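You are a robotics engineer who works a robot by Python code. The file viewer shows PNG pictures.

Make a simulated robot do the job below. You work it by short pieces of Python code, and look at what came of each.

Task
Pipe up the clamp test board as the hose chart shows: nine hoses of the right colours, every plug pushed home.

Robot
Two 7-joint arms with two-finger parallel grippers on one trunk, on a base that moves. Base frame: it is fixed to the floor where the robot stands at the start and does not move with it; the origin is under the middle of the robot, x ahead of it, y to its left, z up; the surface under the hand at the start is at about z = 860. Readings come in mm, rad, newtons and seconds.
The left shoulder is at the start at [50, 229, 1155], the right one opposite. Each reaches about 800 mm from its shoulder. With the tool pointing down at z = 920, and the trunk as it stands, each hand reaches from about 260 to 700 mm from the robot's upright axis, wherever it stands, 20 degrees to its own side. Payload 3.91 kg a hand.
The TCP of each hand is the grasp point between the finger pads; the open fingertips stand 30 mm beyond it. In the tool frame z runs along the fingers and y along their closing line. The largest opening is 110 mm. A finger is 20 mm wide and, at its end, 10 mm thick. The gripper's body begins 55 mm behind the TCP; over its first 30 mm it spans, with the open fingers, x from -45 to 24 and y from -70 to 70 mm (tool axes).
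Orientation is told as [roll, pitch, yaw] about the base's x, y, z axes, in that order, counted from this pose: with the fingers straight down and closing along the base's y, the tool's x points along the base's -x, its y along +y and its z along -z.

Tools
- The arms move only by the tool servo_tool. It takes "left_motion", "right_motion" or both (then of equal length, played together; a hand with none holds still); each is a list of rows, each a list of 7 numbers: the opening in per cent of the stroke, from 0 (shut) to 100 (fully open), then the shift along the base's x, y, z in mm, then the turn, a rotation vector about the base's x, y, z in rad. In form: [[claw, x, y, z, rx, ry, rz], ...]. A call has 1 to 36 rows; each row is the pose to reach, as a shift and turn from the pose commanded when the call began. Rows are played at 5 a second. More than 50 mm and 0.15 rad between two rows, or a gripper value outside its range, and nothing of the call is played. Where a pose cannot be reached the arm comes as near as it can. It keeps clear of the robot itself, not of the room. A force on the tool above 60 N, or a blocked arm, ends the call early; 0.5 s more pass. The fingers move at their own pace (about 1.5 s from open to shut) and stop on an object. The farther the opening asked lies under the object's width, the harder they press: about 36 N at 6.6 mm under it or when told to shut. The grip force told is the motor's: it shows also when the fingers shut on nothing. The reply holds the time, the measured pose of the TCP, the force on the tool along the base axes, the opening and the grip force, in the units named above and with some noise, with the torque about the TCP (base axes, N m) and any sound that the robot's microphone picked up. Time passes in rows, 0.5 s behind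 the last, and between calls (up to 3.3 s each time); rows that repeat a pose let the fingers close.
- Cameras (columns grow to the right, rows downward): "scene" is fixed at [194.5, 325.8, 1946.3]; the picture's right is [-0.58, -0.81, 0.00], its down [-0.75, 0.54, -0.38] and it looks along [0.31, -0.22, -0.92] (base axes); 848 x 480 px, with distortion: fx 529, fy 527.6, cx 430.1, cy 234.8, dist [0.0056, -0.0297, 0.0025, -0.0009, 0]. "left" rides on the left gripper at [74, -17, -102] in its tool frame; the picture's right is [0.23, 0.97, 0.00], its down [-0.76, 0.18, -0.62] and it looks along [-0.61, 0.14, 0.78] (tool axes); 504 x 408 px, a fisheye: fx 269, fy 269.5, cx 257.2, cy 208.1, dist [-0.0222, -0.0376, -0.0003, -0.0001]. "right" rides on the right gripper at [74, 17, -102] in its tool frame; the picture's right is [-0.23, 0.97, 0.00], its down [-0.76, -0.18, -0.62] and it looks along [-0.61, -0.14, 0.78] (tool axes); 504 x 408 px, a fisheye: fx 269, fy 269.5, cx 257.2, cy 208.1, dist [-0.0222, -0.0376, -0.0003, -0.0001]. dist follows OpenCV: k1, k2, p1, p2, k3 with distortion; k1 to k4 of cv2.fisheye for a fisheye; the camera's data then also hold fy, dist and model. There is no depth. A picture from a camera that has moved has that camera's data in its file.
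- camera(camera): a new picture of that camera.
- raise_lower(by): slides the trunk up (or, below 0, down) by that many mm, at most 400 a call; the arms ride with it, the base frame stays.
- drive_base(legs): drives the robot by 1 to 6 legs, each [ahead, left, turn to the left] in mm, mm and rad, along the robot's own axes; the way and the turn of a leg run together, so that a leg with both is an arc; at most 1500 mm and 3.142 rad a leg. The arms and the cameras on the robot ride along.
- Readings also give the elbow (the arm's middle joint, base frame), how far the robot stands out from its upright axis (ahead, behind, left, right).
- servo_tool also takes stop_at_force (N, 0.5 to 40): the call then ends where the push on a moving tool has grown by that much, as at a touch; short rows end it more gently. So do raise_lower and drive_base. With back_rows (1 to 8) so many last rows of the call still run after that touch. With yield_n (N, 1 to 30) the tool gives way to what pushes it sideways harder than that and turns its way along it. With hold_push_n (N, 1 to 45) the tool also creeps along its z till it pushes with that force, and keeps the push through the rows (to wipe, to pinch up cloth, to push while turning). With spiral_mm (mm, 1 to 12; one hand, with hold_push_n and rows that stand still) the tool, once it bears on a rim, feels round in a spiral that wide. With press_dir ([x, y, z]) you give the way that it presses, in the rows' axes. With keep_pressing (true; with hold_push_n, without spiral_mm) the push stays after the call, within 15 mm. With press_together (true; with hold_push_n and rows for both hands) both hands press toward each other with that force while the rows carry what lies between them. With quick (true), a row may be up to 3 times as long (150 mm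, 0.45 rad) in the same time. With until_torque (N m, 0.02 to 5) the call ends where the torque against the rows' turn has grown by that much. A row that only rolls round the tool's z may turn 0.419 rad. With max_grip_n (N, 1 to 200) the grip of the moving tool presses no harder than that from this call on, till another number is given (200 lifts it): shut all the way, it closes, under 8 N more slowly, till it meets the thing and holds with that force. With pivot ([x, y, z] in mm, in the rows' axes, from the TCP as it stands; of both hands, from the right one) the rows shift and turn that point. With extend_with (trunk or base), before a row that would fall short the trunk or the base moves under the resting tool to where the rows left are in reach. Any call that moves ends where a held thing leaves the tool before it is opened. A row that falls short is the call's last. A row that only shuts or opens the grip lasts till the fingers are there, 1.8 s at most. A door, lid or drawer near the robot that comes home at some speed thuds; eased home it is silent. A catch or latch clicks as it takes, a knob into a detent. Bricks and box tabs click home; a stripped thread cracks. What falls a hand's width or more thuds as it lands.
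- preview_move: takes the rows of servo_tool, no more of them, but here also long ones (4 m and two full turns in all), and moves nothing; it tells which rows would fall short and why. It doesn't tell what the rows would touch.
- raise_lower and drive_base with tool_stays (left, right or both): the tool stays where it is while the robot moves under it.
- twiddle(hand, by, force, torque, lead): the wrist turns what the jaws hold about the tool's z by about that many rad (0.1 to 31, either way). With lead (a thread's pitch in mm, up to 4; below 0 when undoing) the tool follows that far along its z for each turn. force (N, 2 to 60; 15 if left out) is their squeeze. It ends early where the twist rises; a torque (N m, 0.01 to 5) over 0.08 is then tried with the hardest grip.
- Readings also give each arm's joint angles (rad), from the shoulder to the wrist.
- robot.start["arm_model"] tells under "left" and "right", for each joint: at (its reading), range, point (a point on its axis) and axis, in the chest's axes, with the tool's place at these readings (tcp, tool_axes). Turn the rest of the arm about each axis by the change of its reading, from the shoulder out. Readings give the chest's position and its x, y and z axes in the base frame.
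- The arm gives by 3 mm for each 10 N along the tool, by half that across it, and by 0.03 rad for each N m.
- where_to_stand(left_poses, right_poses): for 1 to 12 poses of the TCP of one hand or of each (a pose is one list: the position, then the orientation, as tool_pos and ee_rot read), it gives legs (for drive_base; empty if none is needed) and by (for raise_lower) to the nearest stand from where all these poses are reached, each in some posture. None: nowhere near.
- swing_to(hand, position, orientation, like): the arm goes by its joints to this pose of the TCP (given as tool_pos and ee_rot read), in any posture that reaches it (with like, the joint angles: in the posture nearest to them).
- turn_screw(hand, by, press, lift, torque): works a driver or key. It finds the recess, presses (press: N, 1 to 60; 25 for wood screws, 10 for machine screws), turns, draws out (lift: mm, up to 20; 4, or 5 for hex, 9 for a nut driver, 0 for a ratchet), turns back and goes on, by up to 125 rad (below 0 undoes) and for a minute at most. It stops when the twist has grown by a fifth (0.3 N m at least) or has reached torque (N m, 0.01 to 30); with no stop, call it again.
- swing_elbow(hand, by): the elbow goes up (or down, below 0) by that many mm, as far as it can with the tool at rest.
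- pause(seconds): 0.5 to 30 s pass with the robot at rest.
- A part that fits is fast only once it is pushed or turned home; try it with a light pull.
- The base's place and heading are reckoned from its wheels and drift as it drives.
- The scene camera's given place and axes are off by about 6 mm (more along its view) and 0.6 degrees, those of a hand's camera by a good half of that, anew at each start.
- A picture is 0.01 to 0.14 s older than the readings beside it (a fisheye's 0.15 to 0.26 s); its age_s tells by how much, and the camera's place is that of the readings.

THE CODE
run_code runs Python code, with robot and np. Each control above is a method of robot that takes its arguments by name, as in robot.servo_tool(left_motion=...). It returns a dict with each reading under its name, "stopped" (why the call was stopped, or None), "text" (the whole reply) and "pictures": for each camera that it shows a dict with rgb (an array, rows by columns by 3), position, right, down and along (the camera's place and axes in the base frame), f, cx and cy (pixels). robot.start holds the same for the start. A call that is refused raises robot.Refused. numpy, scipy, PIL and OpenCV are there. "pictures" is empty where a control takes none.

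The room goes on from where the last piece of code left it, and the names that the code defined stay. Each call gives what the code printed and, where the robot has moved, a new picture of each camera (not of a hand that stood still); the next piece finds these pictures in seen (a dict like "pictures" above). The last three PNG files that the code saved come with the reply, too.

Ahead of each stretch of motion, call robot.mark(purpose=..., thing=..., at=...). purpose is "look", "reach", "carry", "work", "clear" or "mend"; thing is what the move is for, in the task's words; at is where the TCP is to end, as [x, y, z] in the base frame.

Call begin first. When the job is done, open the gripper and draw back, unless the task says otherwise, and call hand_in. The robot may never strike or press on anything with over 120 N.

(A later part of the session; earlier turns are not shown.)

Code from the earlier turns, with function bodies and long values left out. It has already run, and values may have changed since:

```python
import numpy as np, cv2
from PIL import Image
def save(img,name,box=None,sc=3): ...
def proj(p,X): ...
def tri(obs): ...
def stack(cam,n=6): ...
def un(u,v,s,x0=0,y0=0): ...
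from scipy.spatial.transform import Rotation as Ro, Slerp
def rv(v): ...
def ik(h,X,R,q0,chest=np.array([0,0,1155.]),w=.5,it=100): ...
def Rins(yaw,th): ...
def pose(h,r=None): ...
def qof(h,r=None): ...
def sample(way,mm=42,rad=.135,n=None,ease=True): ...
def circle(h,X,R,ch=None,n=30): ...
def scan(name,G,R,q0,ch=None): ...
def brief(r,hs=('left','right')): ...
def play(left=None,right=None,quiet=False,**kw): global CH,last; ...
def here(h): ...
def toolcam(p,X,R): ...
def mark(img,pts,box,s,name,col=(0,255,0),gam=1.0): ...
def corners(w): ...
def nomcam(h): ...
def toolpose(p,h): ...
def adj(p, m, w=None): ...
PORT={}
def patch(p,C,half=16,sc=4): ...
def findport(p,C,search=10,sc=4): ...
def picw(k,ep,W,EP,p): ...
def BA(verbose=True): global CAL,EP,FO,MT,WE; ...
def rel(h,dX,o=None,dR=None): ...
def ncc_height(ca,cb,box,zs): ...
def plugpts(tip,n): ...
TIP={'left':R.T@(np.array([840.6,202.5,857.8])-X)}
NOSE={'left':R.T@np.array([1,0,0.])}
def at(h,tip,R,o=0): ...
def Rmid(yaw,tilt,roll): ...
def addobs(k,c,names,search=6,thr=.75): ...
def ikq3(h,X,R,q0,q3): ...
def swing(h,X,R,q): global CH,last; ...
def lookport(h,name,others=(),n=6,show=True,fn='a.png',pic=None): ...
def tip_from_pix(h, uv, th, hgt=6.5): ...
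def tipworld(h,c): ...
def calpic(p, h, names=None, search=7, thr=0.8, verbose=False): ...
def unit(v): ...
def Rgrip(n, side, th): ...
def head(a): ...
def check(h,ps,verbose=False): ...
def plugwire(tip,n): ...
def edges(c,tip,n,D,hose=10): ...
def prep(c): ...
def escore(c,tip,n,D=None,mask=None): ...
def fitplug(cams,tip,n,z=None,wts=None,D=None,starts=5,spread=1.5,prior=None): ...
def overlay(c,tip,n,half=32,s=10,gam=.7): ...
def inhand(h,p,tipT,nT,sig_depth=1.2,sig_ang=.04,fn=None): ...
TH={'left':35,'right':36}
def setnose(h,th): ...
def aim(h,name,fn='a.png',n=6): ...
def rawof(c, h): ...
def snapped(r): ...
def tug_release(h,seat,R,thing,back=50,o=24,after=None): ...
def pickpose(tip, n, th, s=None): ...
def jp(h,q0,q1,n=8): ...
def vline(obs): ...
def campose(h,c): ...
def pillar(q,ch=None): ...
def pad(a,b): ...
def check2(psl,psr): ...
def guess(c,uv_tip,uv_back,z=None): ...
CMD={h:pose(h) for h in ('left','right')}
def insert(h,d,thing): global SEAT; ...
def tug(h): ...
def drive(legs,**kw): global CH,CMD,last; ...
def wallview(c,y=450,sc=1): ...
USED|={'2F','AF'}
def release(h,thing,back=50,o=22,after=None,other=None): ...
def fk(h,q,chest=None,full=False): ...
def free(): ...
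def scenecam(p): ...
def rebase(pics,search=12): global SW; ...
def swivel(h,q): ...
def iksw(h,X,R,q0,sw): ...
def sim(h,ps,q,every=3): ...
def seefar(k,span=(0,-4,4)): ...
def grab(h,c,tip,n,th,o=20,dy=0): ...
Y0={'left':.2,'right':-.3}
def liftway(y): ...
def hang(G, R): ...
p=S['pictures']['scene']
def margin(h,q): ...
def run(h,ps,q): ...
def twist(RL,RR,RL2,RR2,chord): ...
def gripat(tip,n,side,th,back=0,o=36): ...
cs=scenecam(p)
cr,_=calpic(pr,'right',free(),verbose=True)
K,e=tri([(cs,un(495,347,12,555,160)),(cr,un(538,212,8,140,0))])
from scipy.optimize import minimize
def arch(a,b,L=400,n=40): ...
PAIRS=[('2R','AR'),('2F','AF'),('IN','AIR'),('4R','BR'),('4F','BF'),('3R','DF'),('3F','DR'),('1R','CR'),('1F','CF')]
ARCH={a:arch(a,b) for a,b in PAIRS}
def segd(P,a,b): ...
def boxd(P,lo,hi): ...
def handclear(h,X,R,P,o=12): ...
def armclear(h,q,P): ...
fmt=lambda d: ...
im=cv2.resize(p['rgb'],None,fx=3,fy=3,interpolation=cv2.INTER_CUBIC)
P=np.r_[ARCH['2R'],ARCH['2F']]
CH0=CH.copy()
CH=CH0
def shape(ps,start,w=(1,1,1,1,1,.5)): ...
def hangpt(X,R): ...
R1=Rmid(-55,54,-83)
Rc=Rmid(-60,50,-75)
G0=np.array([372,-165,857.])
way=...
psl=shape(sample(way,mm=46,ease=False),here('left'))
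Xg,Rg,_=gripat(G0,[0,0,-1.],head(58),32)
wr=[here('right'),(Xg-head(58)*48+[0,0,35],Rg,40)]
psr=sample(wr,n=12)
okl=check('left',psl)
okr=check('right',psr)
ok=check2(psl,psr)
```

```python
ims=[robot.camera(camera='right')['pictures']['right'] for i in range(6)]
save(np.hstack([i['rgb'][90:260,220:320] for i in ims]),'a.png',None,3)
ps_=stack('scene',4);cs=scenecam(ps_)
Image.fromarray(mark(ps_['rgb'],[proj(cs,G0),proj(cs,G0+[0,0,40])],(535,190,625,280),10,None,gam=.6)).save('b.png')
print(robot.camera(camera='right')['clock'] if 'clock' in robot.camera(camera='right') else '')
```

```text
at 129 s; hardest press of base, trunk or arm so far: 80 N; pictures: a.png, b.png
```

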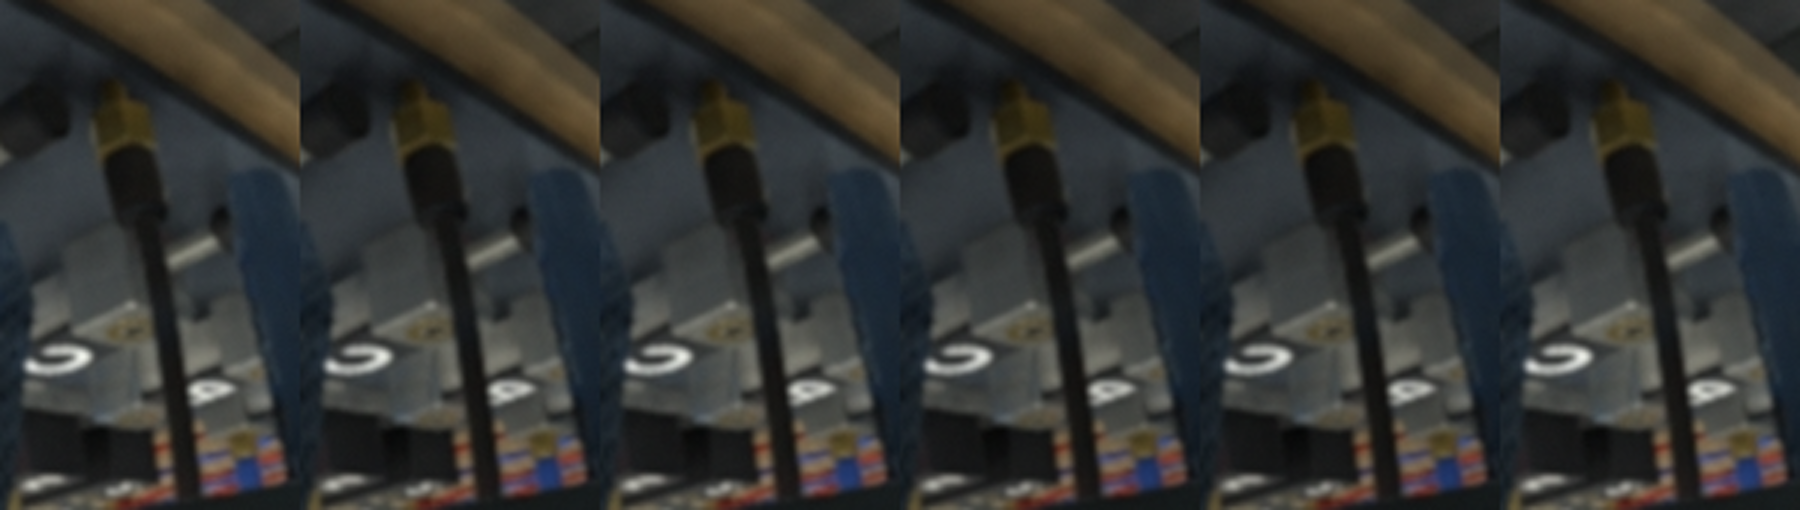

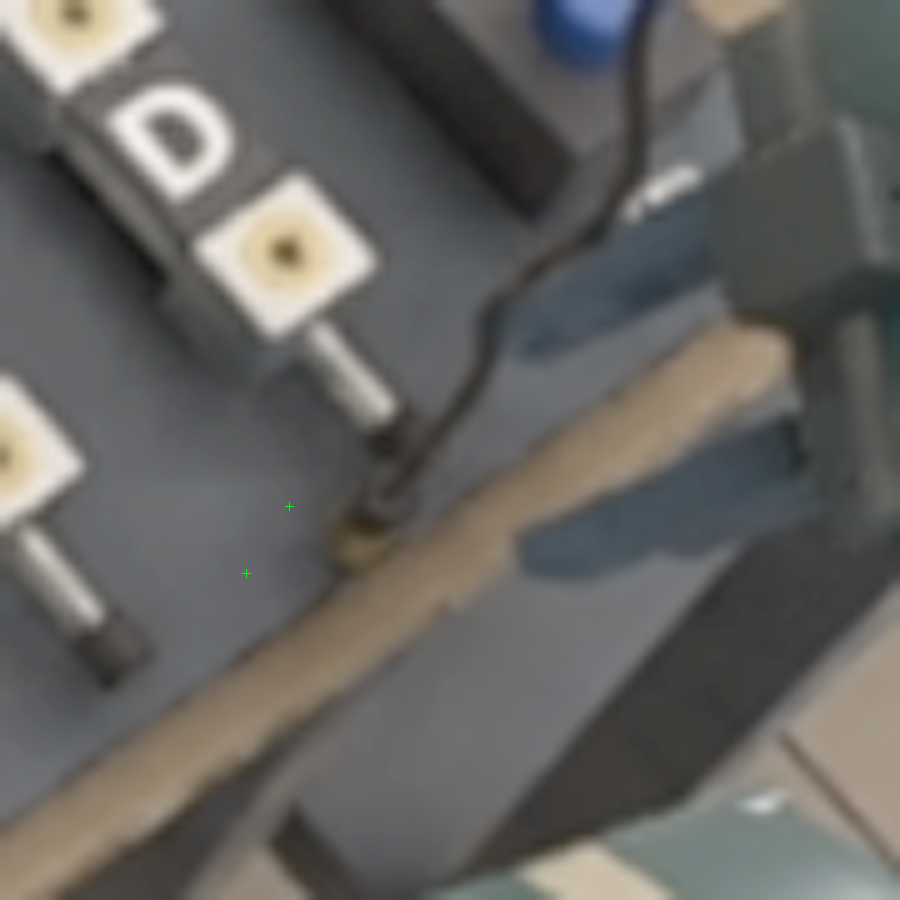

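```python
def scenecal(p,names):
    c=scenecam(p);ob=[]
    for n in names:
        X,s=findport(c,PORT[n],6)
        if s>.7: ob.append(X-PORT[n])
    d=np.median(ob,0);c=dict(c);c['position']=c['position']-d;print('scene shift',d,len(ob));return c
cs=scenecal(ps_,['DF','DR','CF','CR','BF','AIR'])
pr=stack('right',5);cr,u_=calpic(pr,'right',free(),verbose=True)
hexc,e1=tri([(cs,un(362,540,10,535,190)),(cr,un(125,122,3,220,90))]);top,e2=tri([(cs,un(390,493,10,535,190)),(cr,un(143,215,3,220,90))]);print(hexc,e1,top,e2)
n0=unit(hexc-top);t,n,s=fitplug([cr,cs],hexc+n0*17.7,n0,wts=[1,.5],starts=6);print(t,n,s)
Image.fromarray(np.hstack([overlay(cr,t,n,40,9),overlay(cs,t,n,20,18)])).save('a.png')
```

```text
scene shift [0. 0. 0.] 6
cal ['DR', 'DF'] [-0.67 -0.27  0.04 -0.14 -0.16 -1.16] rms px 0.42
[ 360.57 -183.56  873.77] [0.2, 0.2] [ 360.79 -183.04  900.11] [0.3, 0.3]
[ 361.87 -185.56  860.94] [ 0.03 -0.06 -1.  ] 70.91916451007128
at 129 s; hardest press of base, trunk or arm so far: 80 N; pictures: a.png
```

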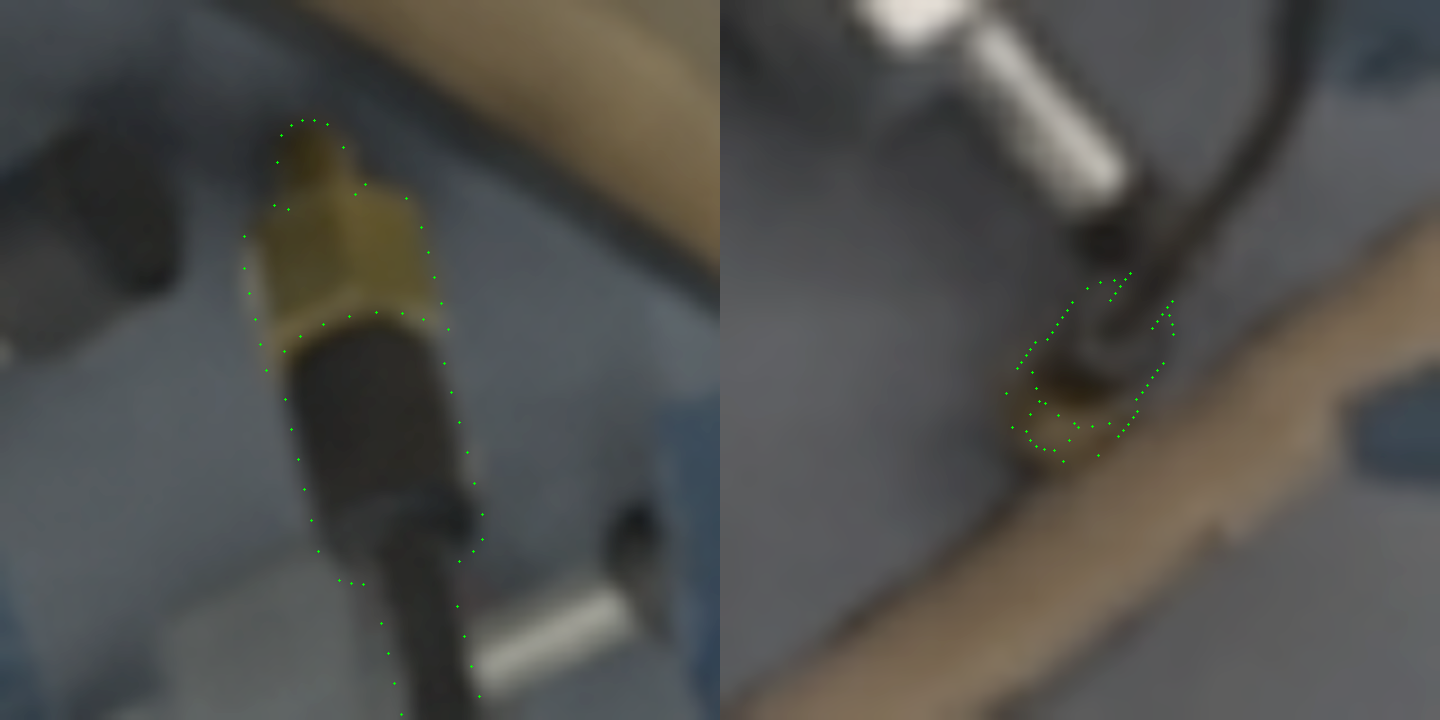

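```python
cap,e=tri([(cs,un(392,437,10,535,190)),(cr,un(35,118,3,220,90))]);print('cap',cap,e)
def rodpts(y,zc=876.):
    a=np.linspace(0,2*np.pi,16);return np.array([[x,y+r*np.cos(t),zc+r*np.sin(t)] for x,r in [(367,7),(372,7),(378,7),(385,4),(392,4),(400,4)] for t in a])
def gripat(tip,n,side,th,back=0,o=36,s=34):
    R=Rgrip(n,side,th);return (np.array(tip)-unit(n)*s-R@[-1,0,22+back],R,o)
tp=np.array([361.8,-184.6,859.]);np_=unit([.02,-.04,-1])
RP=rodpts(cap[1],cap[2])
for yw in (50,58,68):
  for o in (22,26):
    X,R,_=gripat(tp,np_,head(yw),32);T=(RP-X)@R
    w=[here('right'),(X-head(yw)*22+[0,0,14],R,o),(X,R,o)]
    print(yw,o,'%.1f'%boxd(T,[-10,-o/2-10,-55],[10,o/2+10,30]).min(),run('right',sample(w),qof('right')))
save(pr['rgb'],'a.png',(170,90,330,260),6)
```

```text
cap [ 373.25 -203.67  875.09] [1.7, 1.7]
50 22 0.9 (array([ 1.54,  0.2 , -1.88,  2.3 , -2.32,  1.13, -2.  ]), np.float64(0.0005423992572877706), np.float64(0.11095340895928363), np.int64(4), np.float64(0.11292478905548098))
50 26 0.9 (array([ 1.54,  0.2 , -1.88,  2.3 , -2.32,  1.13, -2.  ]), np.float64(0.0005423992572877706), np.float64(0.11095340895928363), np.int64(4), np.float64(0.11292478905548098))
58 22 1.8 (array([ 1.57,  0.24, -1.89,  2.28, -2.26,  1.01, -2.18]), np.float64(0.00022456884994278095), np.float64(0.13494591023041025), np.int64(4), np.float64(0.05929684665463553))
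58 26 1.0 (array([ 1.57,  0.24, -1.89,  2.28, -2.26,  1.01, -2.18]), np.float64(0.00022456884994278095), np.float64(0.13494591023041025), np.int64(4), np.float64(0.05929684665463553))
68 22 2.9 (array([ 1.61,  0.27, -1.91,  2.25, -2.13,  0.87, -2.43]), np.float64(0.00048358858041875957), np.float64(0.13211576865931152), np.int64(4), np.float64(0.1255032503508371))
68 26 2.9 (array([ 1.61,  0.27, -1.91,  2.25, -2.13,  0.87, -2.43]), np.float64(0.00048358858041875957), np.float64(0.13211576865931152), np.int64(4), np.float64(0.1255032503508371))
at 129 s; hardest press of base, trunk or arm so far: 80 N; pictures: a.png
```

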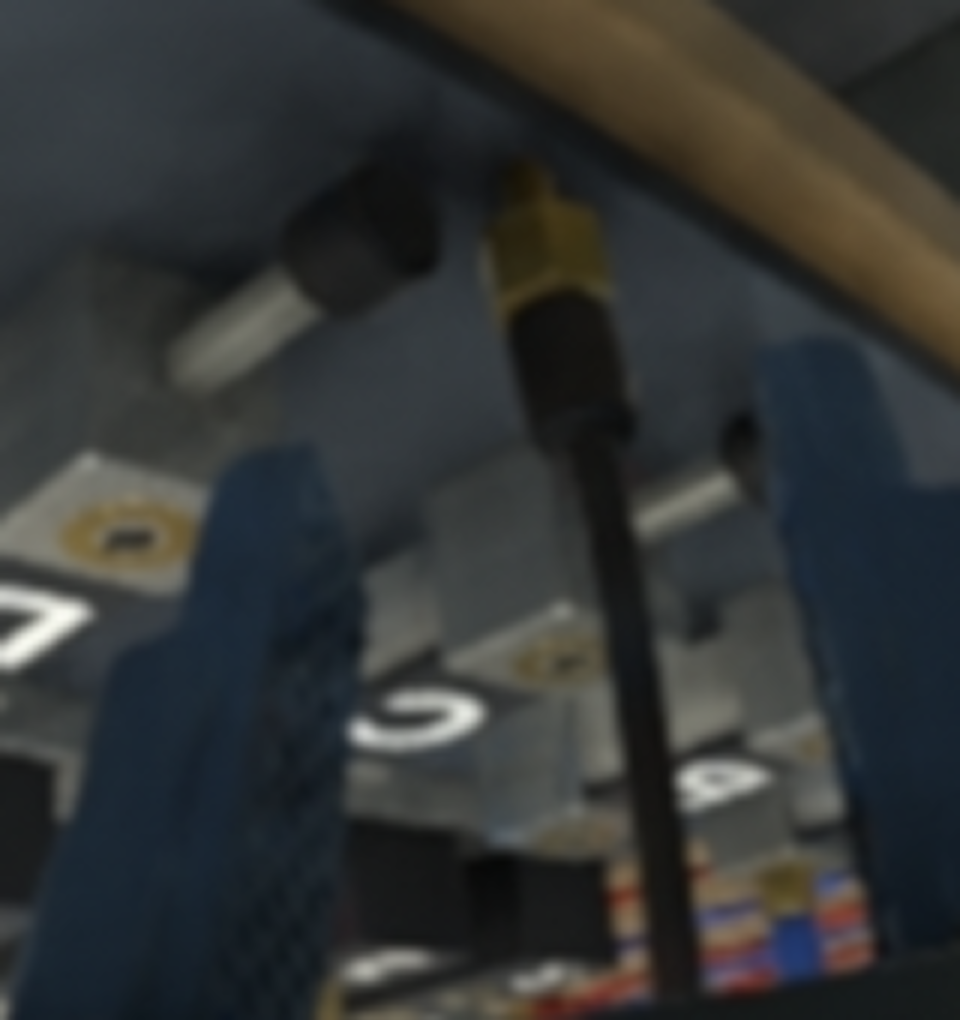

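```python
def take(h,c,tip,n,yaw,th,o=22,thing='hose plug',s=34):
    Xe,Re=campose(h,c);Xg,Rg,_=gripat(tip,n,head(yaw),th,s=s);d=Xg-Xe;dR=Rg@Re.T
    print('move',d,'turn',np.degrees(Ro.from_matrix(dR).as_rotvec()))
    X,R,_=rel(h,d,o,dR)
    ps=sample([here(h),(X-head(yaw)*12+[0,0,13],R,o),(X,R,o)],mm=16)
    robot.mark(purpose='reach',thing=thing,at=list(map(float,X)))
    r=play(**{h:ps},stop_at_force=4,quiet=True);print(r['stopped'],r[h+'_tool_pos'],r[h+'_ft_force'])
    if r['stopped']: return None
    play(**{h:[(X,R,0)]*3})
    setnose(h,th);pic=stack(h,5)
    t,nn,im=inhand(h,pic,Rg.T@(tip-Xg),NOSE[h],1.0,.04,'a.png');t[1]=Y0[h];TIP[h]=t
    setnose(h,np.degrees(np.arctan2(nn[0],nn[2])));return pic
pic=take('right',cr,tp,np_,62,32,21,'black hose')
```

```text
move [ 14.05  23.87 -31.88] turn [-2.43 -1.01  4.25]
None [354.2, -194.5, 911.7] [-0.6, 0.1, -0.3]
t 132.0 stopped: None
right [ 354.5 -194.2  911.8] F [-0.2, 0.2, 0.4] T [-0.02, -0.02, 0.01] w 13.3 g 35.7 q [ 1.61  0.25 -1.91  2.27 -2.2   0.93 -2.27] el [ 340. -562. 1159.]
  >> right joints allow a turn about the tool's z of: [5.411, -1.92]
  >> hardest press of base, trunk or arm so far: 80 N
  >> stops so far: 1
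in hand [16.52  0.8  49.68] angle 33.1 ny -0.000 shift [-0.5   0.8  -1.15] score 36.5
at 132 s; hardest press of base, trunk or arm so far: 80 N; pictures: scene, right, a.png
```

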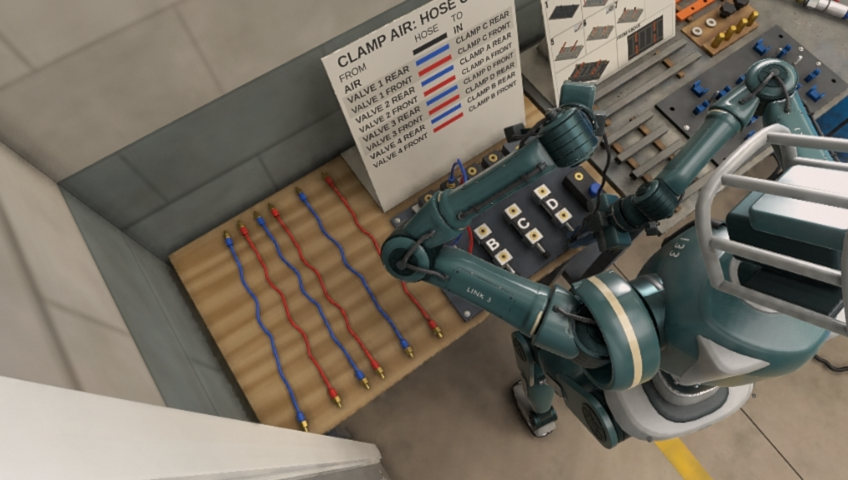

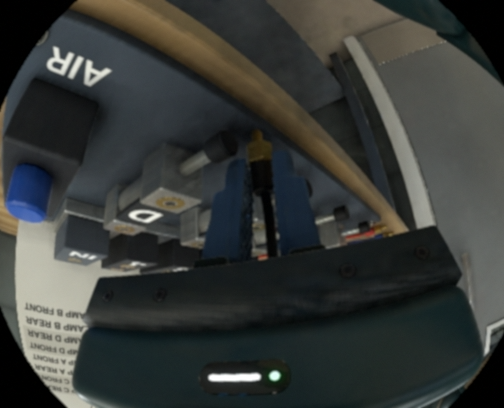

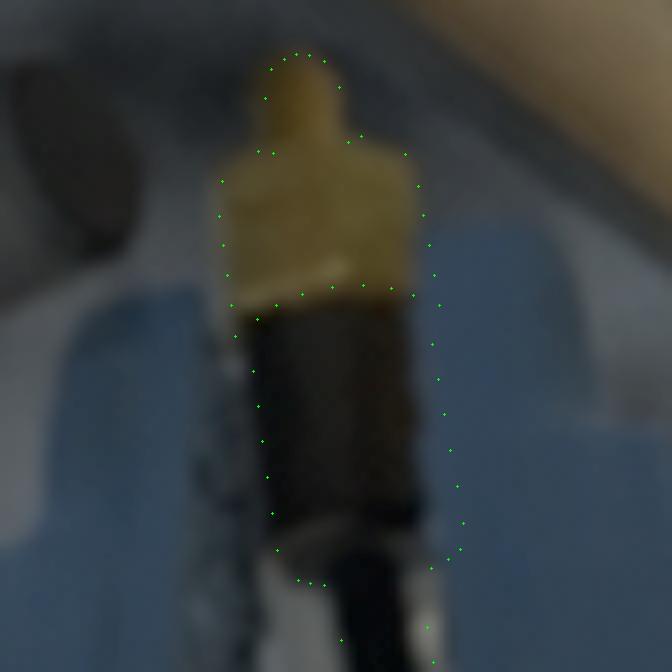

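```python
robot.mark(purpose='carry',thing='black hose',at=list(map(float,at('left',PORT['IN']+[0,0,12],Rins(-35,35))[0])))
last=robot.swing_elbow(hand='left',by=135);CH=np.array(last['chest position']);brief(last,('left',));print(pose('left')[0]-CMD['left'][0],swivel('left',qof('left')))
RL=Rins(-35,TH['left']);RR=Rins(45,TH['right'])
wl=[here('left'),at('left',PORT['IN']+[-8,0,90],RL),at('left',PORT['IN']+[0,0,12],RL)]
tr=CMD['right'][0]+CMD['right'][1]@TIP['right']
wr=[here('right'),at('right',tr+[4,0,55],CMD['right'][1]),at('right',[440,-245,950],Rins(50,TH['right'])),at('right',PORT['AIR']+[0,0,38],RR),at('right',PORT['AIR']+[0,0,12],RR)]
psl=sample(wl);psr=sample(wr,n=len(psl));P=np.r_[ARCH['2R'],ARCH['2F']]
q=qof('left')
for (X,R,o),(X2,R2,_) in zip(psl,psr):
    q,e=ik('left',X,R,q,CH);print(q,fmt(armclear('left',q,P)),'span %.0f'%np.linalg.norm(X+R@(TIP['left']-40*NOSE['left'])-X2-R2@(TIP['right']-40*NOSE['right'])),(X2+R2@TIP['right']).round())
check('left',psl);check('right',psr);check2(psl,psr)
```

```text
t 134.0 stopped: None
left [ 472.8 -172.2 1245.4] F [-0.4, 0.1, 0.1] T [0.02, -0.04, 0.04] w 11.8 g 36.4 q [ 2.58  1.04 -1.85  2.2   1.96 -0.96 -0.84] el [ 347.  239. 1296.]
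  >> hardest press of base, trunk or arm so far: 80 N
  >> stops so far: 1
[-1.31 -0.54  1.1 ] 98.72841488838618
[ 2.58  1.02 -1.87  2.2   1.94 -0.95 -0.75] fing 214 body 187 neck 217 cam 183 fore 245 up 210 span 347 [ 361. -184.  869.]
[ 2.59  0.98 -1.9   2.18  1.9  -0.94 -0.6 ] fing 216 body 191 neck 216 cam 177 fore 243 up 211 span 333 [ 362. -184.  886.]
[ 2.59  0.95 -1.94  2.16  1.85 -0.92 -0.45] fing 216 body 194 neck 214 cam 170 fore 241 up 211 span 318 [ 363. -184.  902.]
[ 2.58  0.91 -1.97  2.15  1.81 -0.91 -0.29] fing 215 body 197 neck 210 cam 162 fore 237 up 211 span 300 [ 367. -184.  918.]
[ 2.57  0.87 -2.    2.15  1.76 -0.9  -0.13] fing 214 body 199 neck 205 cam 153 fore 231 up 210 span 282 [ 378. -191.  929.]
[ 2.56  0.83 -2.04  2.14  1.71 -0.89  0.03] fing 211 body 200 neck 198 cam 145 fore 225 up 210 span 263 [ 390. -200.  936.]
[ 2.54  0.8  -2.07  2.13  1.67 -0.87  0.19] fing 205 body 197 neck 190 cam 137 fore 217 up 208 span 243 [ 402. -210.  941.]
[ 2.51  0.76 -2.1   2.13  1.62 -0.86  0.36] fing 195 body 182 neck 182 cam 131 fore 207 up 206 span 224 [ 415. -220.  945.]
[ 2.48  0.73 -2.12  2.12  1.58 -0.86  0.51] fing 186 body 166 neck 173 cam 127 fore 196 up 203 span 204 [ 427. -231.  948.]
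[ 2.44  0.7  -2.15  2.11  1.54 -0.85  0.67] fing 177 body 149 neck 163 cam 125 fore 185 up 200 span 186 [ 439. -243.  950.]
[ 2.4   0.67 -2.17  2.09  1.49 -0.84  0.82] fing 169 body 134 neck 154 cam 126 fore 172 up 195 span 171 [ 449. -257.  949.]
[ 2.35  0.64 -2.19  2.08  1.46 -0.84  0.97] fing 161 body 121 neck 145 cam 130 fore 158 up 189 span 160 [ 457. -272.  948.]
[ 2.3   0.62 -2.21  2.06  1.42 -0.83  1.1 ] fing 153 body 112 neck 136 cam 135 fore 143 up 181 span 153 [ 465. -286.  944.]
[ 2.22  0.6  -2.23  2.05  1.32 -0.8   1.21] fing 144 body 100 neck 124 cam 134 fore 119 up 170 span 149 [ 470. -296.  935.]
[ 2.12  0.59 -2.26  2.04  1.17 -0.77  1.3 ] fing 137 body 89 neck 112 cam 134 fore 89 up 153 span 147 [ 470. -296.  918.]
[ 2.09  0.59 -2.27  2.03  1.12 -0.77  1.33] fing 135 body 86 neck 108 cam 134 fore 79 up 147 span 147 [ 470. -296.  912.]
left 16 rows; err 0.0 pillar 212 elbow z min 1273 end q [ 2.09  0.59 -2.27  2.03  1.12 -0.77  1.33] el [ 458.  107. 1273.] | every row is in reach
right 16 rows; err 0.0 pillar 1000000000 elbow z min 1167 end q [ 1.71  0.61 -1.83  2.14 -1.89  0.86 -2.53] el [ 275. -650. 1184.] | every row is in reach
16 every row is in reach
at 134 s; hardest press of base, trunk or arm so far: 80 N; pictures: scene
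```

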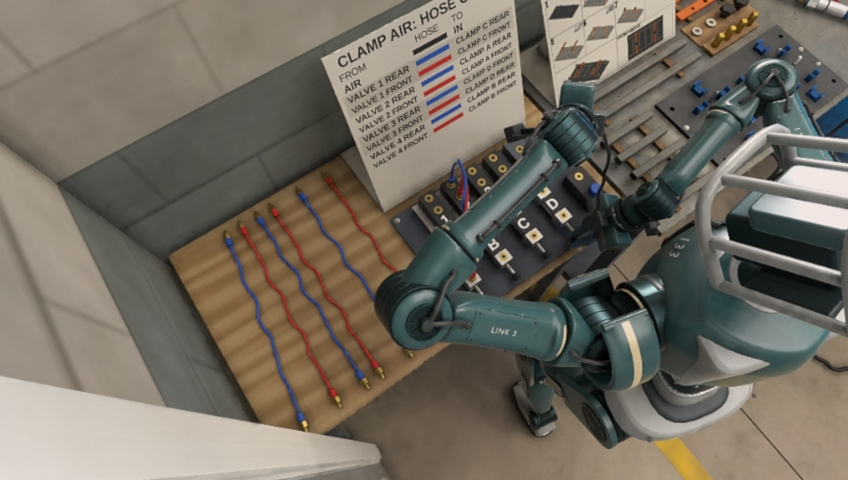

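```python
r=play(psl+[psl[-1]]*1,psr+[psr[-1]]*1)
def recheck(h,fn=None,sd=.8):
    pic=stack(h,5);t,nn,im=inhand(h,pic,TIP[h],NOSE[h],sd,.03,fn);return t,nn,im
tl,nl,i1=recheck('left');tr,nr,i2=recheck('right');Image.fromarray(np.hstack([i1,i2])).save('c.png')
dl,pl,cl=aim('left','IN','a.png');dr,pr,cr=aim('right','AIR','b.png')
```

```text
t 138.0 stopped: None
left [ 584.7 -218.7  972.9] F [-0.1, 0.3, 0.1] T [0.06, 0.02, 0.02] w 11.9 g 35.9 q [ 2.03  0.61 -2.19  2.03  1.11 -0.83  1.29] el [ 462.  111. 1257.]
right [ 460.4 -305.6  961.9] F [1.1, 0.2, 0.3] T [0.02, 0.02, -0.02] w 13.3 g 35.6 q [ 1.72  0.61 -1.84  2.14 -1.89  0.85 -2.53] el [ 273. -649. 1187.]
  >> left joints allow a turn about the tool's z of: [4.538, -1.92]
  >> right joints allow a turn about the tool's z of: [6.283, -1.222]
  >> hardest press of base, trunk or arm so far: 80 N
  >> stops so far: 1
in hand [13.43 -0.5  52.63] angle 34.2 ny 0.012 shift [-0.05 -0.4   0.81] score 38.5
in hand [16.36 -0.45 49.96] angle 32.9 ny 0.014 shift [-0.16 -0.15  0.28] score 39.6
cal ['3R', '3F', '4R', '4F', 'IN', 'AIR'] [ 0.73 -0.06  1.41  0.87 -1.33 -6.29] rms px 0.11
port-tip [  0.37   3.43 -15.06] score 0.98 model [  0.5    3.43 -15.06] nose [0.004, 0.003, -1.0] cam-CMD [-1.11 -2.83  1.53]
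cal ['CR', 'CF', 'DR', 'DF', 'AIR'] [-0.09 -0.82  0.49  2.3   0.42 -1.39] rms px 0.21
port-tip [ -0.54  -0.43 -11.99] score 0.96 model [ -0.54  -0.68 -11.99] nose [-0.0, 0.006, -1.0] cam-CMD [ 0.53  1.25 -0.69]
at 138 s; hardest press of base, trunk or arm so far: 80 N; pictures: scene, right, left, c.png, a.png, b.png
```

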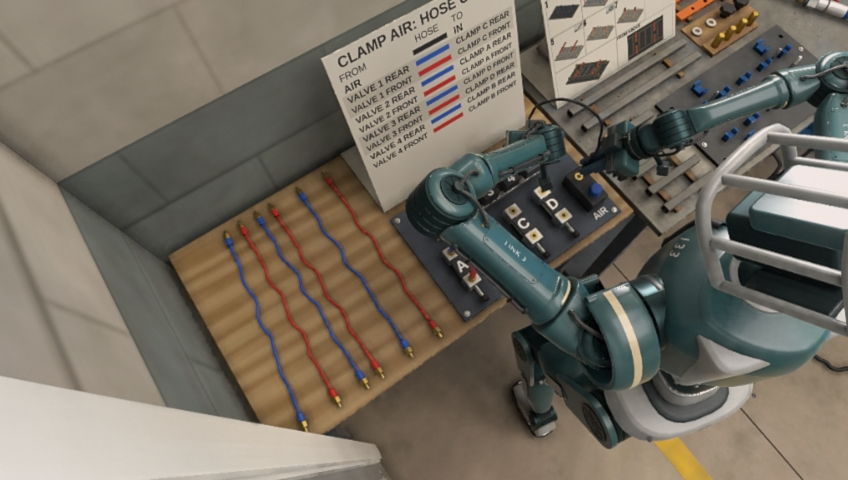

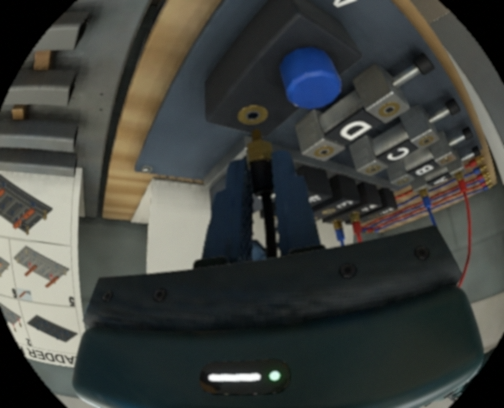

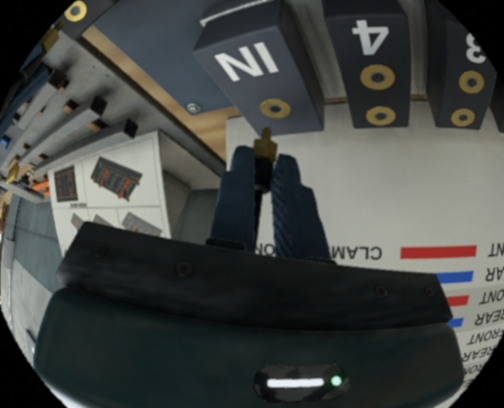

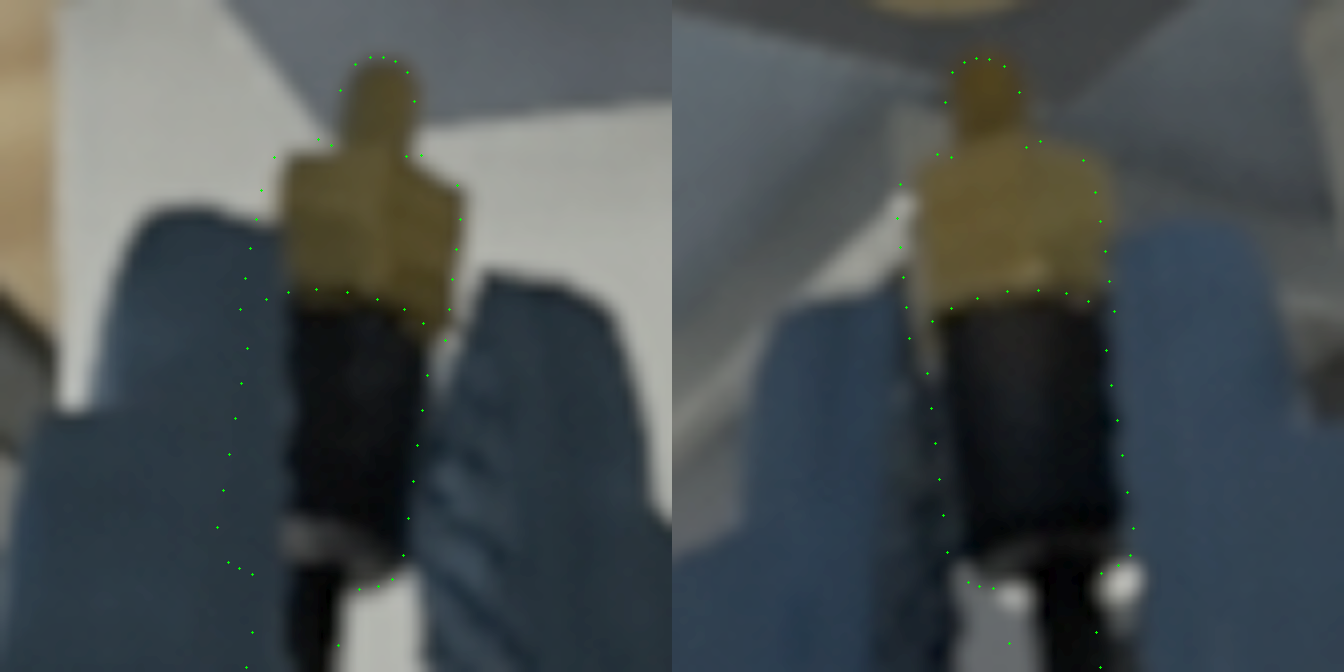

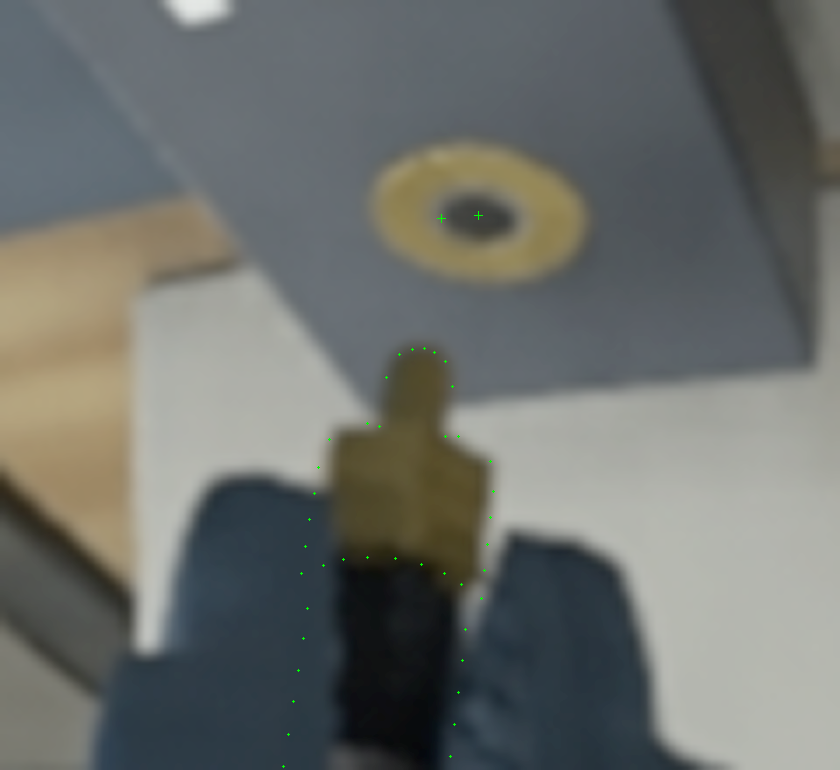

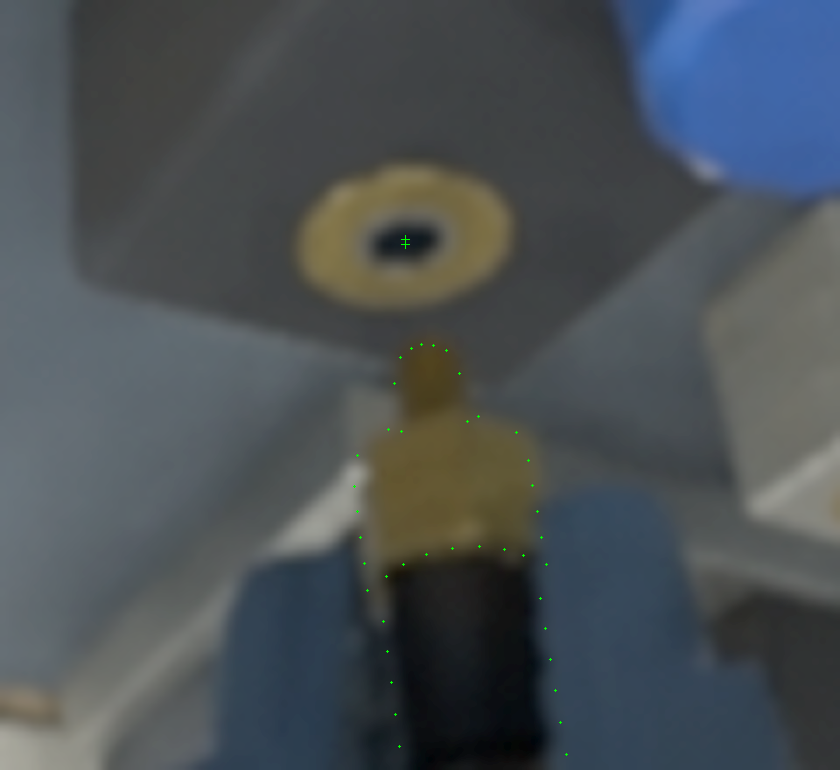

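```python
SEATS={}
def plug(h,name,thing,d=None):
    if d is None: d=aim(h,name,'a.png' if h=='left' else 'b.png')[0]
    if np.hypot(*d[:2])>7: print('far off');return False
    ok=insert(h,d,thing)
    if not ok: return False
    SEATS[h]=SEAT
    if not tug(h): return False
    USED.add(name);return True
TIP['right'][1]=.1
ok=plug('left','IN','black hose',dl);print('IN',ok)
if ok: ok=plug('right','AIR','black hose');print('AIR',ok)
```

```text
t 140.1 stopped: stopped in row 6 (left hand): the force on the tool changed by as much as was asked; the commanded pose now lies on the row's line, as far along as the tool got
left [ 584.7 -214.2  954.3] F [0.4, 0.1, 0.9] T [0.02, -0.03, 0.04] w 11.9 g 35.9 q [ 1.98  0.62 -2.2   2.04  1.03 -0.82  1.34] el [ 464.  115. 1247.]
  >> left joints allow a turn about the tool's z of: [4.538, -1.92]
  >> hardest press of base, trunk or arm so far: 80 N
  >> stops so far: 1
  >> stopped in row 6 (left hand): the force on the tool changed by as much as was asked; the commanded pose now lies on the row's line, as far along as the tool got
depth 3.5
CHECK
IN False
at 140 s; hardest press of base, trunk or arm so far: 80 N; pictures: scene, left
```

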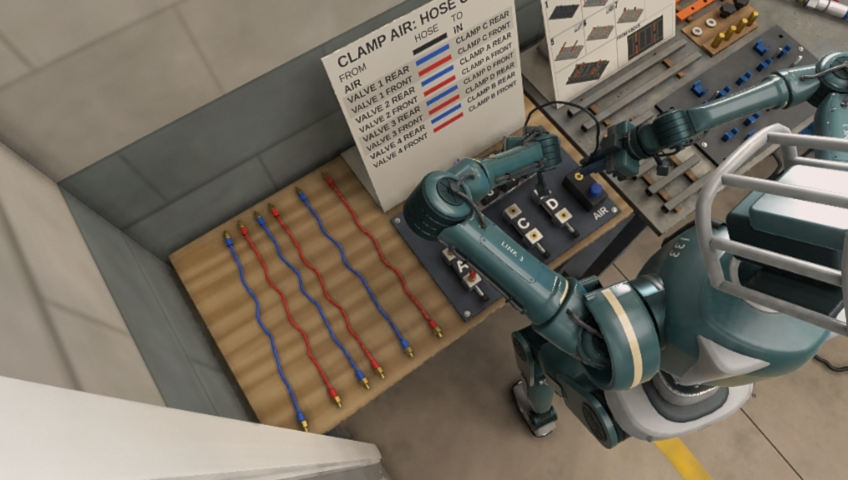

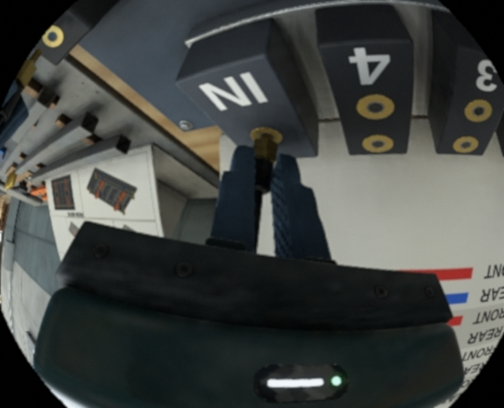

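```python
pic=stack('left',6);c,_=calpic(pic,'left',[n for n in free() if n!='IN'],verbose=True);tip,R=tipworld('left',c);print('tip-port',tip-PORT['IN'])
u,v=proj(c,tip).round().astype(int);mark(pic['rgb'],[proj(c,PORT['IN']),proj(c,tip)],(u-45,v-35,u+45,v+55),10,'a.png',gam=.6)
```

```text
cal ['3R', '3F', '4R', '4F', 'AIR'] [ 1.26 -0.39 -1.16  2.03 -2.19 -7.23] rms px 0.13
tip-port [-0.95  0.57 -5.21]
at 140 s; hardest press of base, trunk or arm so far: 80 N; pictures: a.png
```

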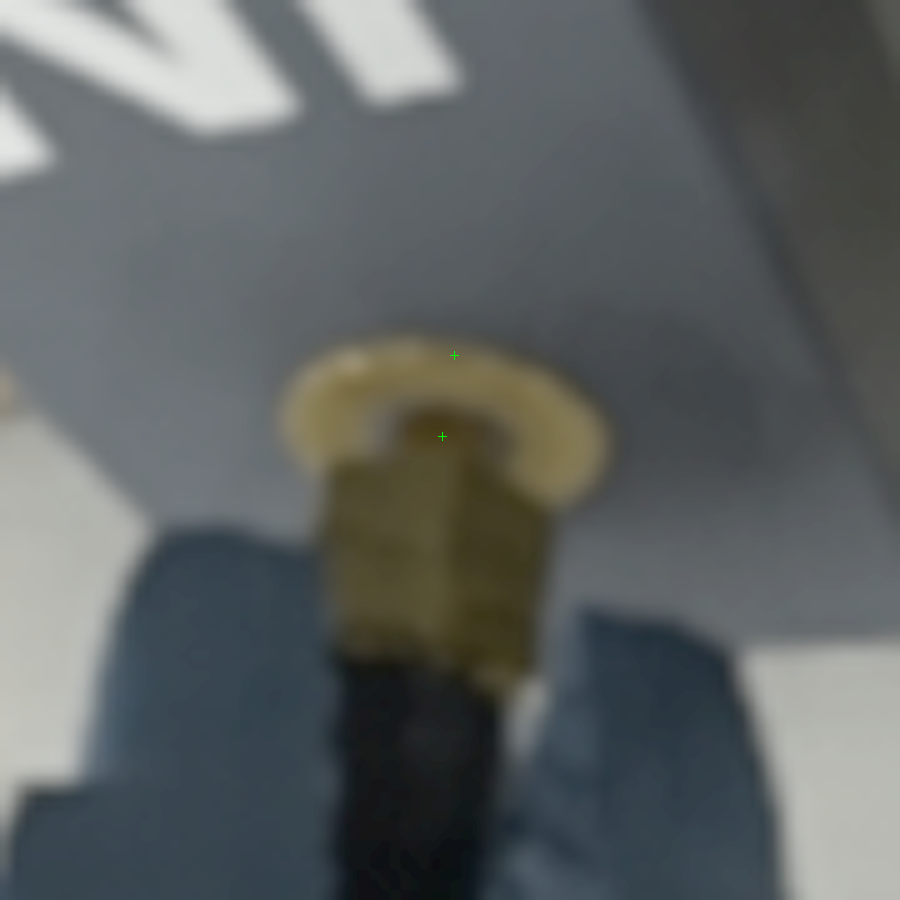

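```python
def pushhome(h,depth,thing):
    global SEAT
    A,R,_=here(h);z0=last[h+'_tool_pos'][2]
    r=play(**{h:[(A-[0,0,z-depth],R,0) for z in (8.5,12,16,20,23.5,23.5)]})
    dz=z0-r[h+'_tool_pos'][2];print('depth %.1f'%(depth+dz),'snap',snapped(r))
    f=np.array(r[h+'_ft_force']);SEAT=(A-[0,0,dz]+np.r_[f[:2]*.15,0],R);SEATS[h]=SEAT;return snapped(r)
def insert(h,d,thing):
    global SEAT
    gap=-d[2];X,R,o=here(h);A=X+[d[0],d[1],0];z0=last[h+'_tool_pos'][2]
    robot.mark(purpose='work',thing=thing,at=list(map(float,A-[0,0,gap+12.5])))
    r=play(**{h:[(A-[0,0,z],R,0) for z in (gap*.35,gap*.7,gap,gap+3,gap+6,gap+7.5)]},stop_at_force=13,quiet=True)
    f=np.array(r[h+'_ft_force']);depth=z0-r[h+'_tool_pos'][2]-gap;print('depth %.1f'%depth,f,r['stopped'])
    if depth<2.5 or r['stopped']: print('CHECK');return False
    A=A+np.clip(np.r_[f[:2],0]*.4,-1.2,1.2)*(np.abs(np.r_[f[:2],0])>1.2)
    r=play(**{h:[(A-[0,0,gap+z],R,0) for z in (12,16,20,23.5,23.5)]})
    depth=z0-r[h+'_tool_pos'][2]-gap;print('depth %.1f'%depth,'snap',snapped(r))
    f=np.array(r[h+'_ft_force']);SEAT=(A-[0,0,gap+depth]+np.r_[f[:2]*.15,0],R)
    return snapped(r)
ok=pushhome('left',4.5,'black hose') and tug('left');print('IN',ok)
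if ok:
    USED.add('IN');ok=plug('right','AIR','black hose');print('AIR',ok)
```

```text
t 141.4 stopped: None
left [ 585.6 -214.6  946.6] F [-1.0, 4.9, 21.9] T [-0.15, -0.36, 0.03] w 12.1 g 36.4 q [ 1.94  0.63 -2.2   2.03  0.96 -0.82  1.37] el [ 466.  116. 1238.]
  >> left joints allow a turn about the tool's z of: [4.712, -3.142]
  >> heard: snap
  >> hardest press of base, trunk or arm so far: 80 N
  >> stops so far: 1
depth 12.2 snap True
t 142.3 stopped: None
left [ 585.4 -215.1  948. ] F [2.4, -2.6, -5.4] T [-0.1, -0.05, -0.04] w 12.0 g 36.7 q [ 1.96  0.63 -2.2   2.02  1.02 -0.82  1.33] el [ 467.  114. 1242.]
  >> left joints allow a turn about the tool's z of: [4.538, -1.92]
  >> hardest press of base, trunk or arm so far: 80 N
  >> stops so far: 1
pull -5.4 N
IN True
cal ['CR', 'CF', 'DR', 'DF', 'AIR'] [-0.43 -1.16 -0.41  1.34  0.14 -1.36] rms px 0.20
port-tip [  0.01   0.14 -11.57] score 0.95 model [ -0.37  -0.23 -11.57] nose [-0.003, 0.004, -1.0] cam-CMD [ 1.12  1.03 -0.12]
depth 2.8 [1.3 0.  4.6] None
t 144.9 stopped: None
right [ 461.3 -304.3  938.8] F [-1.1, -3.2, 21.6] T [0.0, -0.1, 0.01] w 13.2 g 35.9 q [ 1.66  0.6  -1.87  2.13 -2.    0.81 -2.5 ] el [ 273. -645. 1167.]
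  >> right joints allow a turn about the tool's z of: [6.283, -1.571]
  >> heard: snap
  >> hardest press of base, trunk or arm so far: 80 N
  >> stops so far: 1
depth 11.0 snap True
t 145.8 stopped: None
right [ 461.7 -304.2  939.3] F [3.8, 2.1, -9.3] T [0.04, -0.07, 0.0] w 13.0 g 36.7 q [ 1.67  0.6  -1.86  2.13 -1.97  0.83 -2.51] el [ 280. -649. 1174.]
  >> right joints allow a turn about the tool's z of: [6.283, -1.396]
  >> hardest press of base, trunk or arm so far: 80 N
  >> stops so far: 1
pull -9.3 N
AIR True
at 146 s; hardest press of base, trunk or arm so far: 80 N; pictures: scene, right, left, b.png
```

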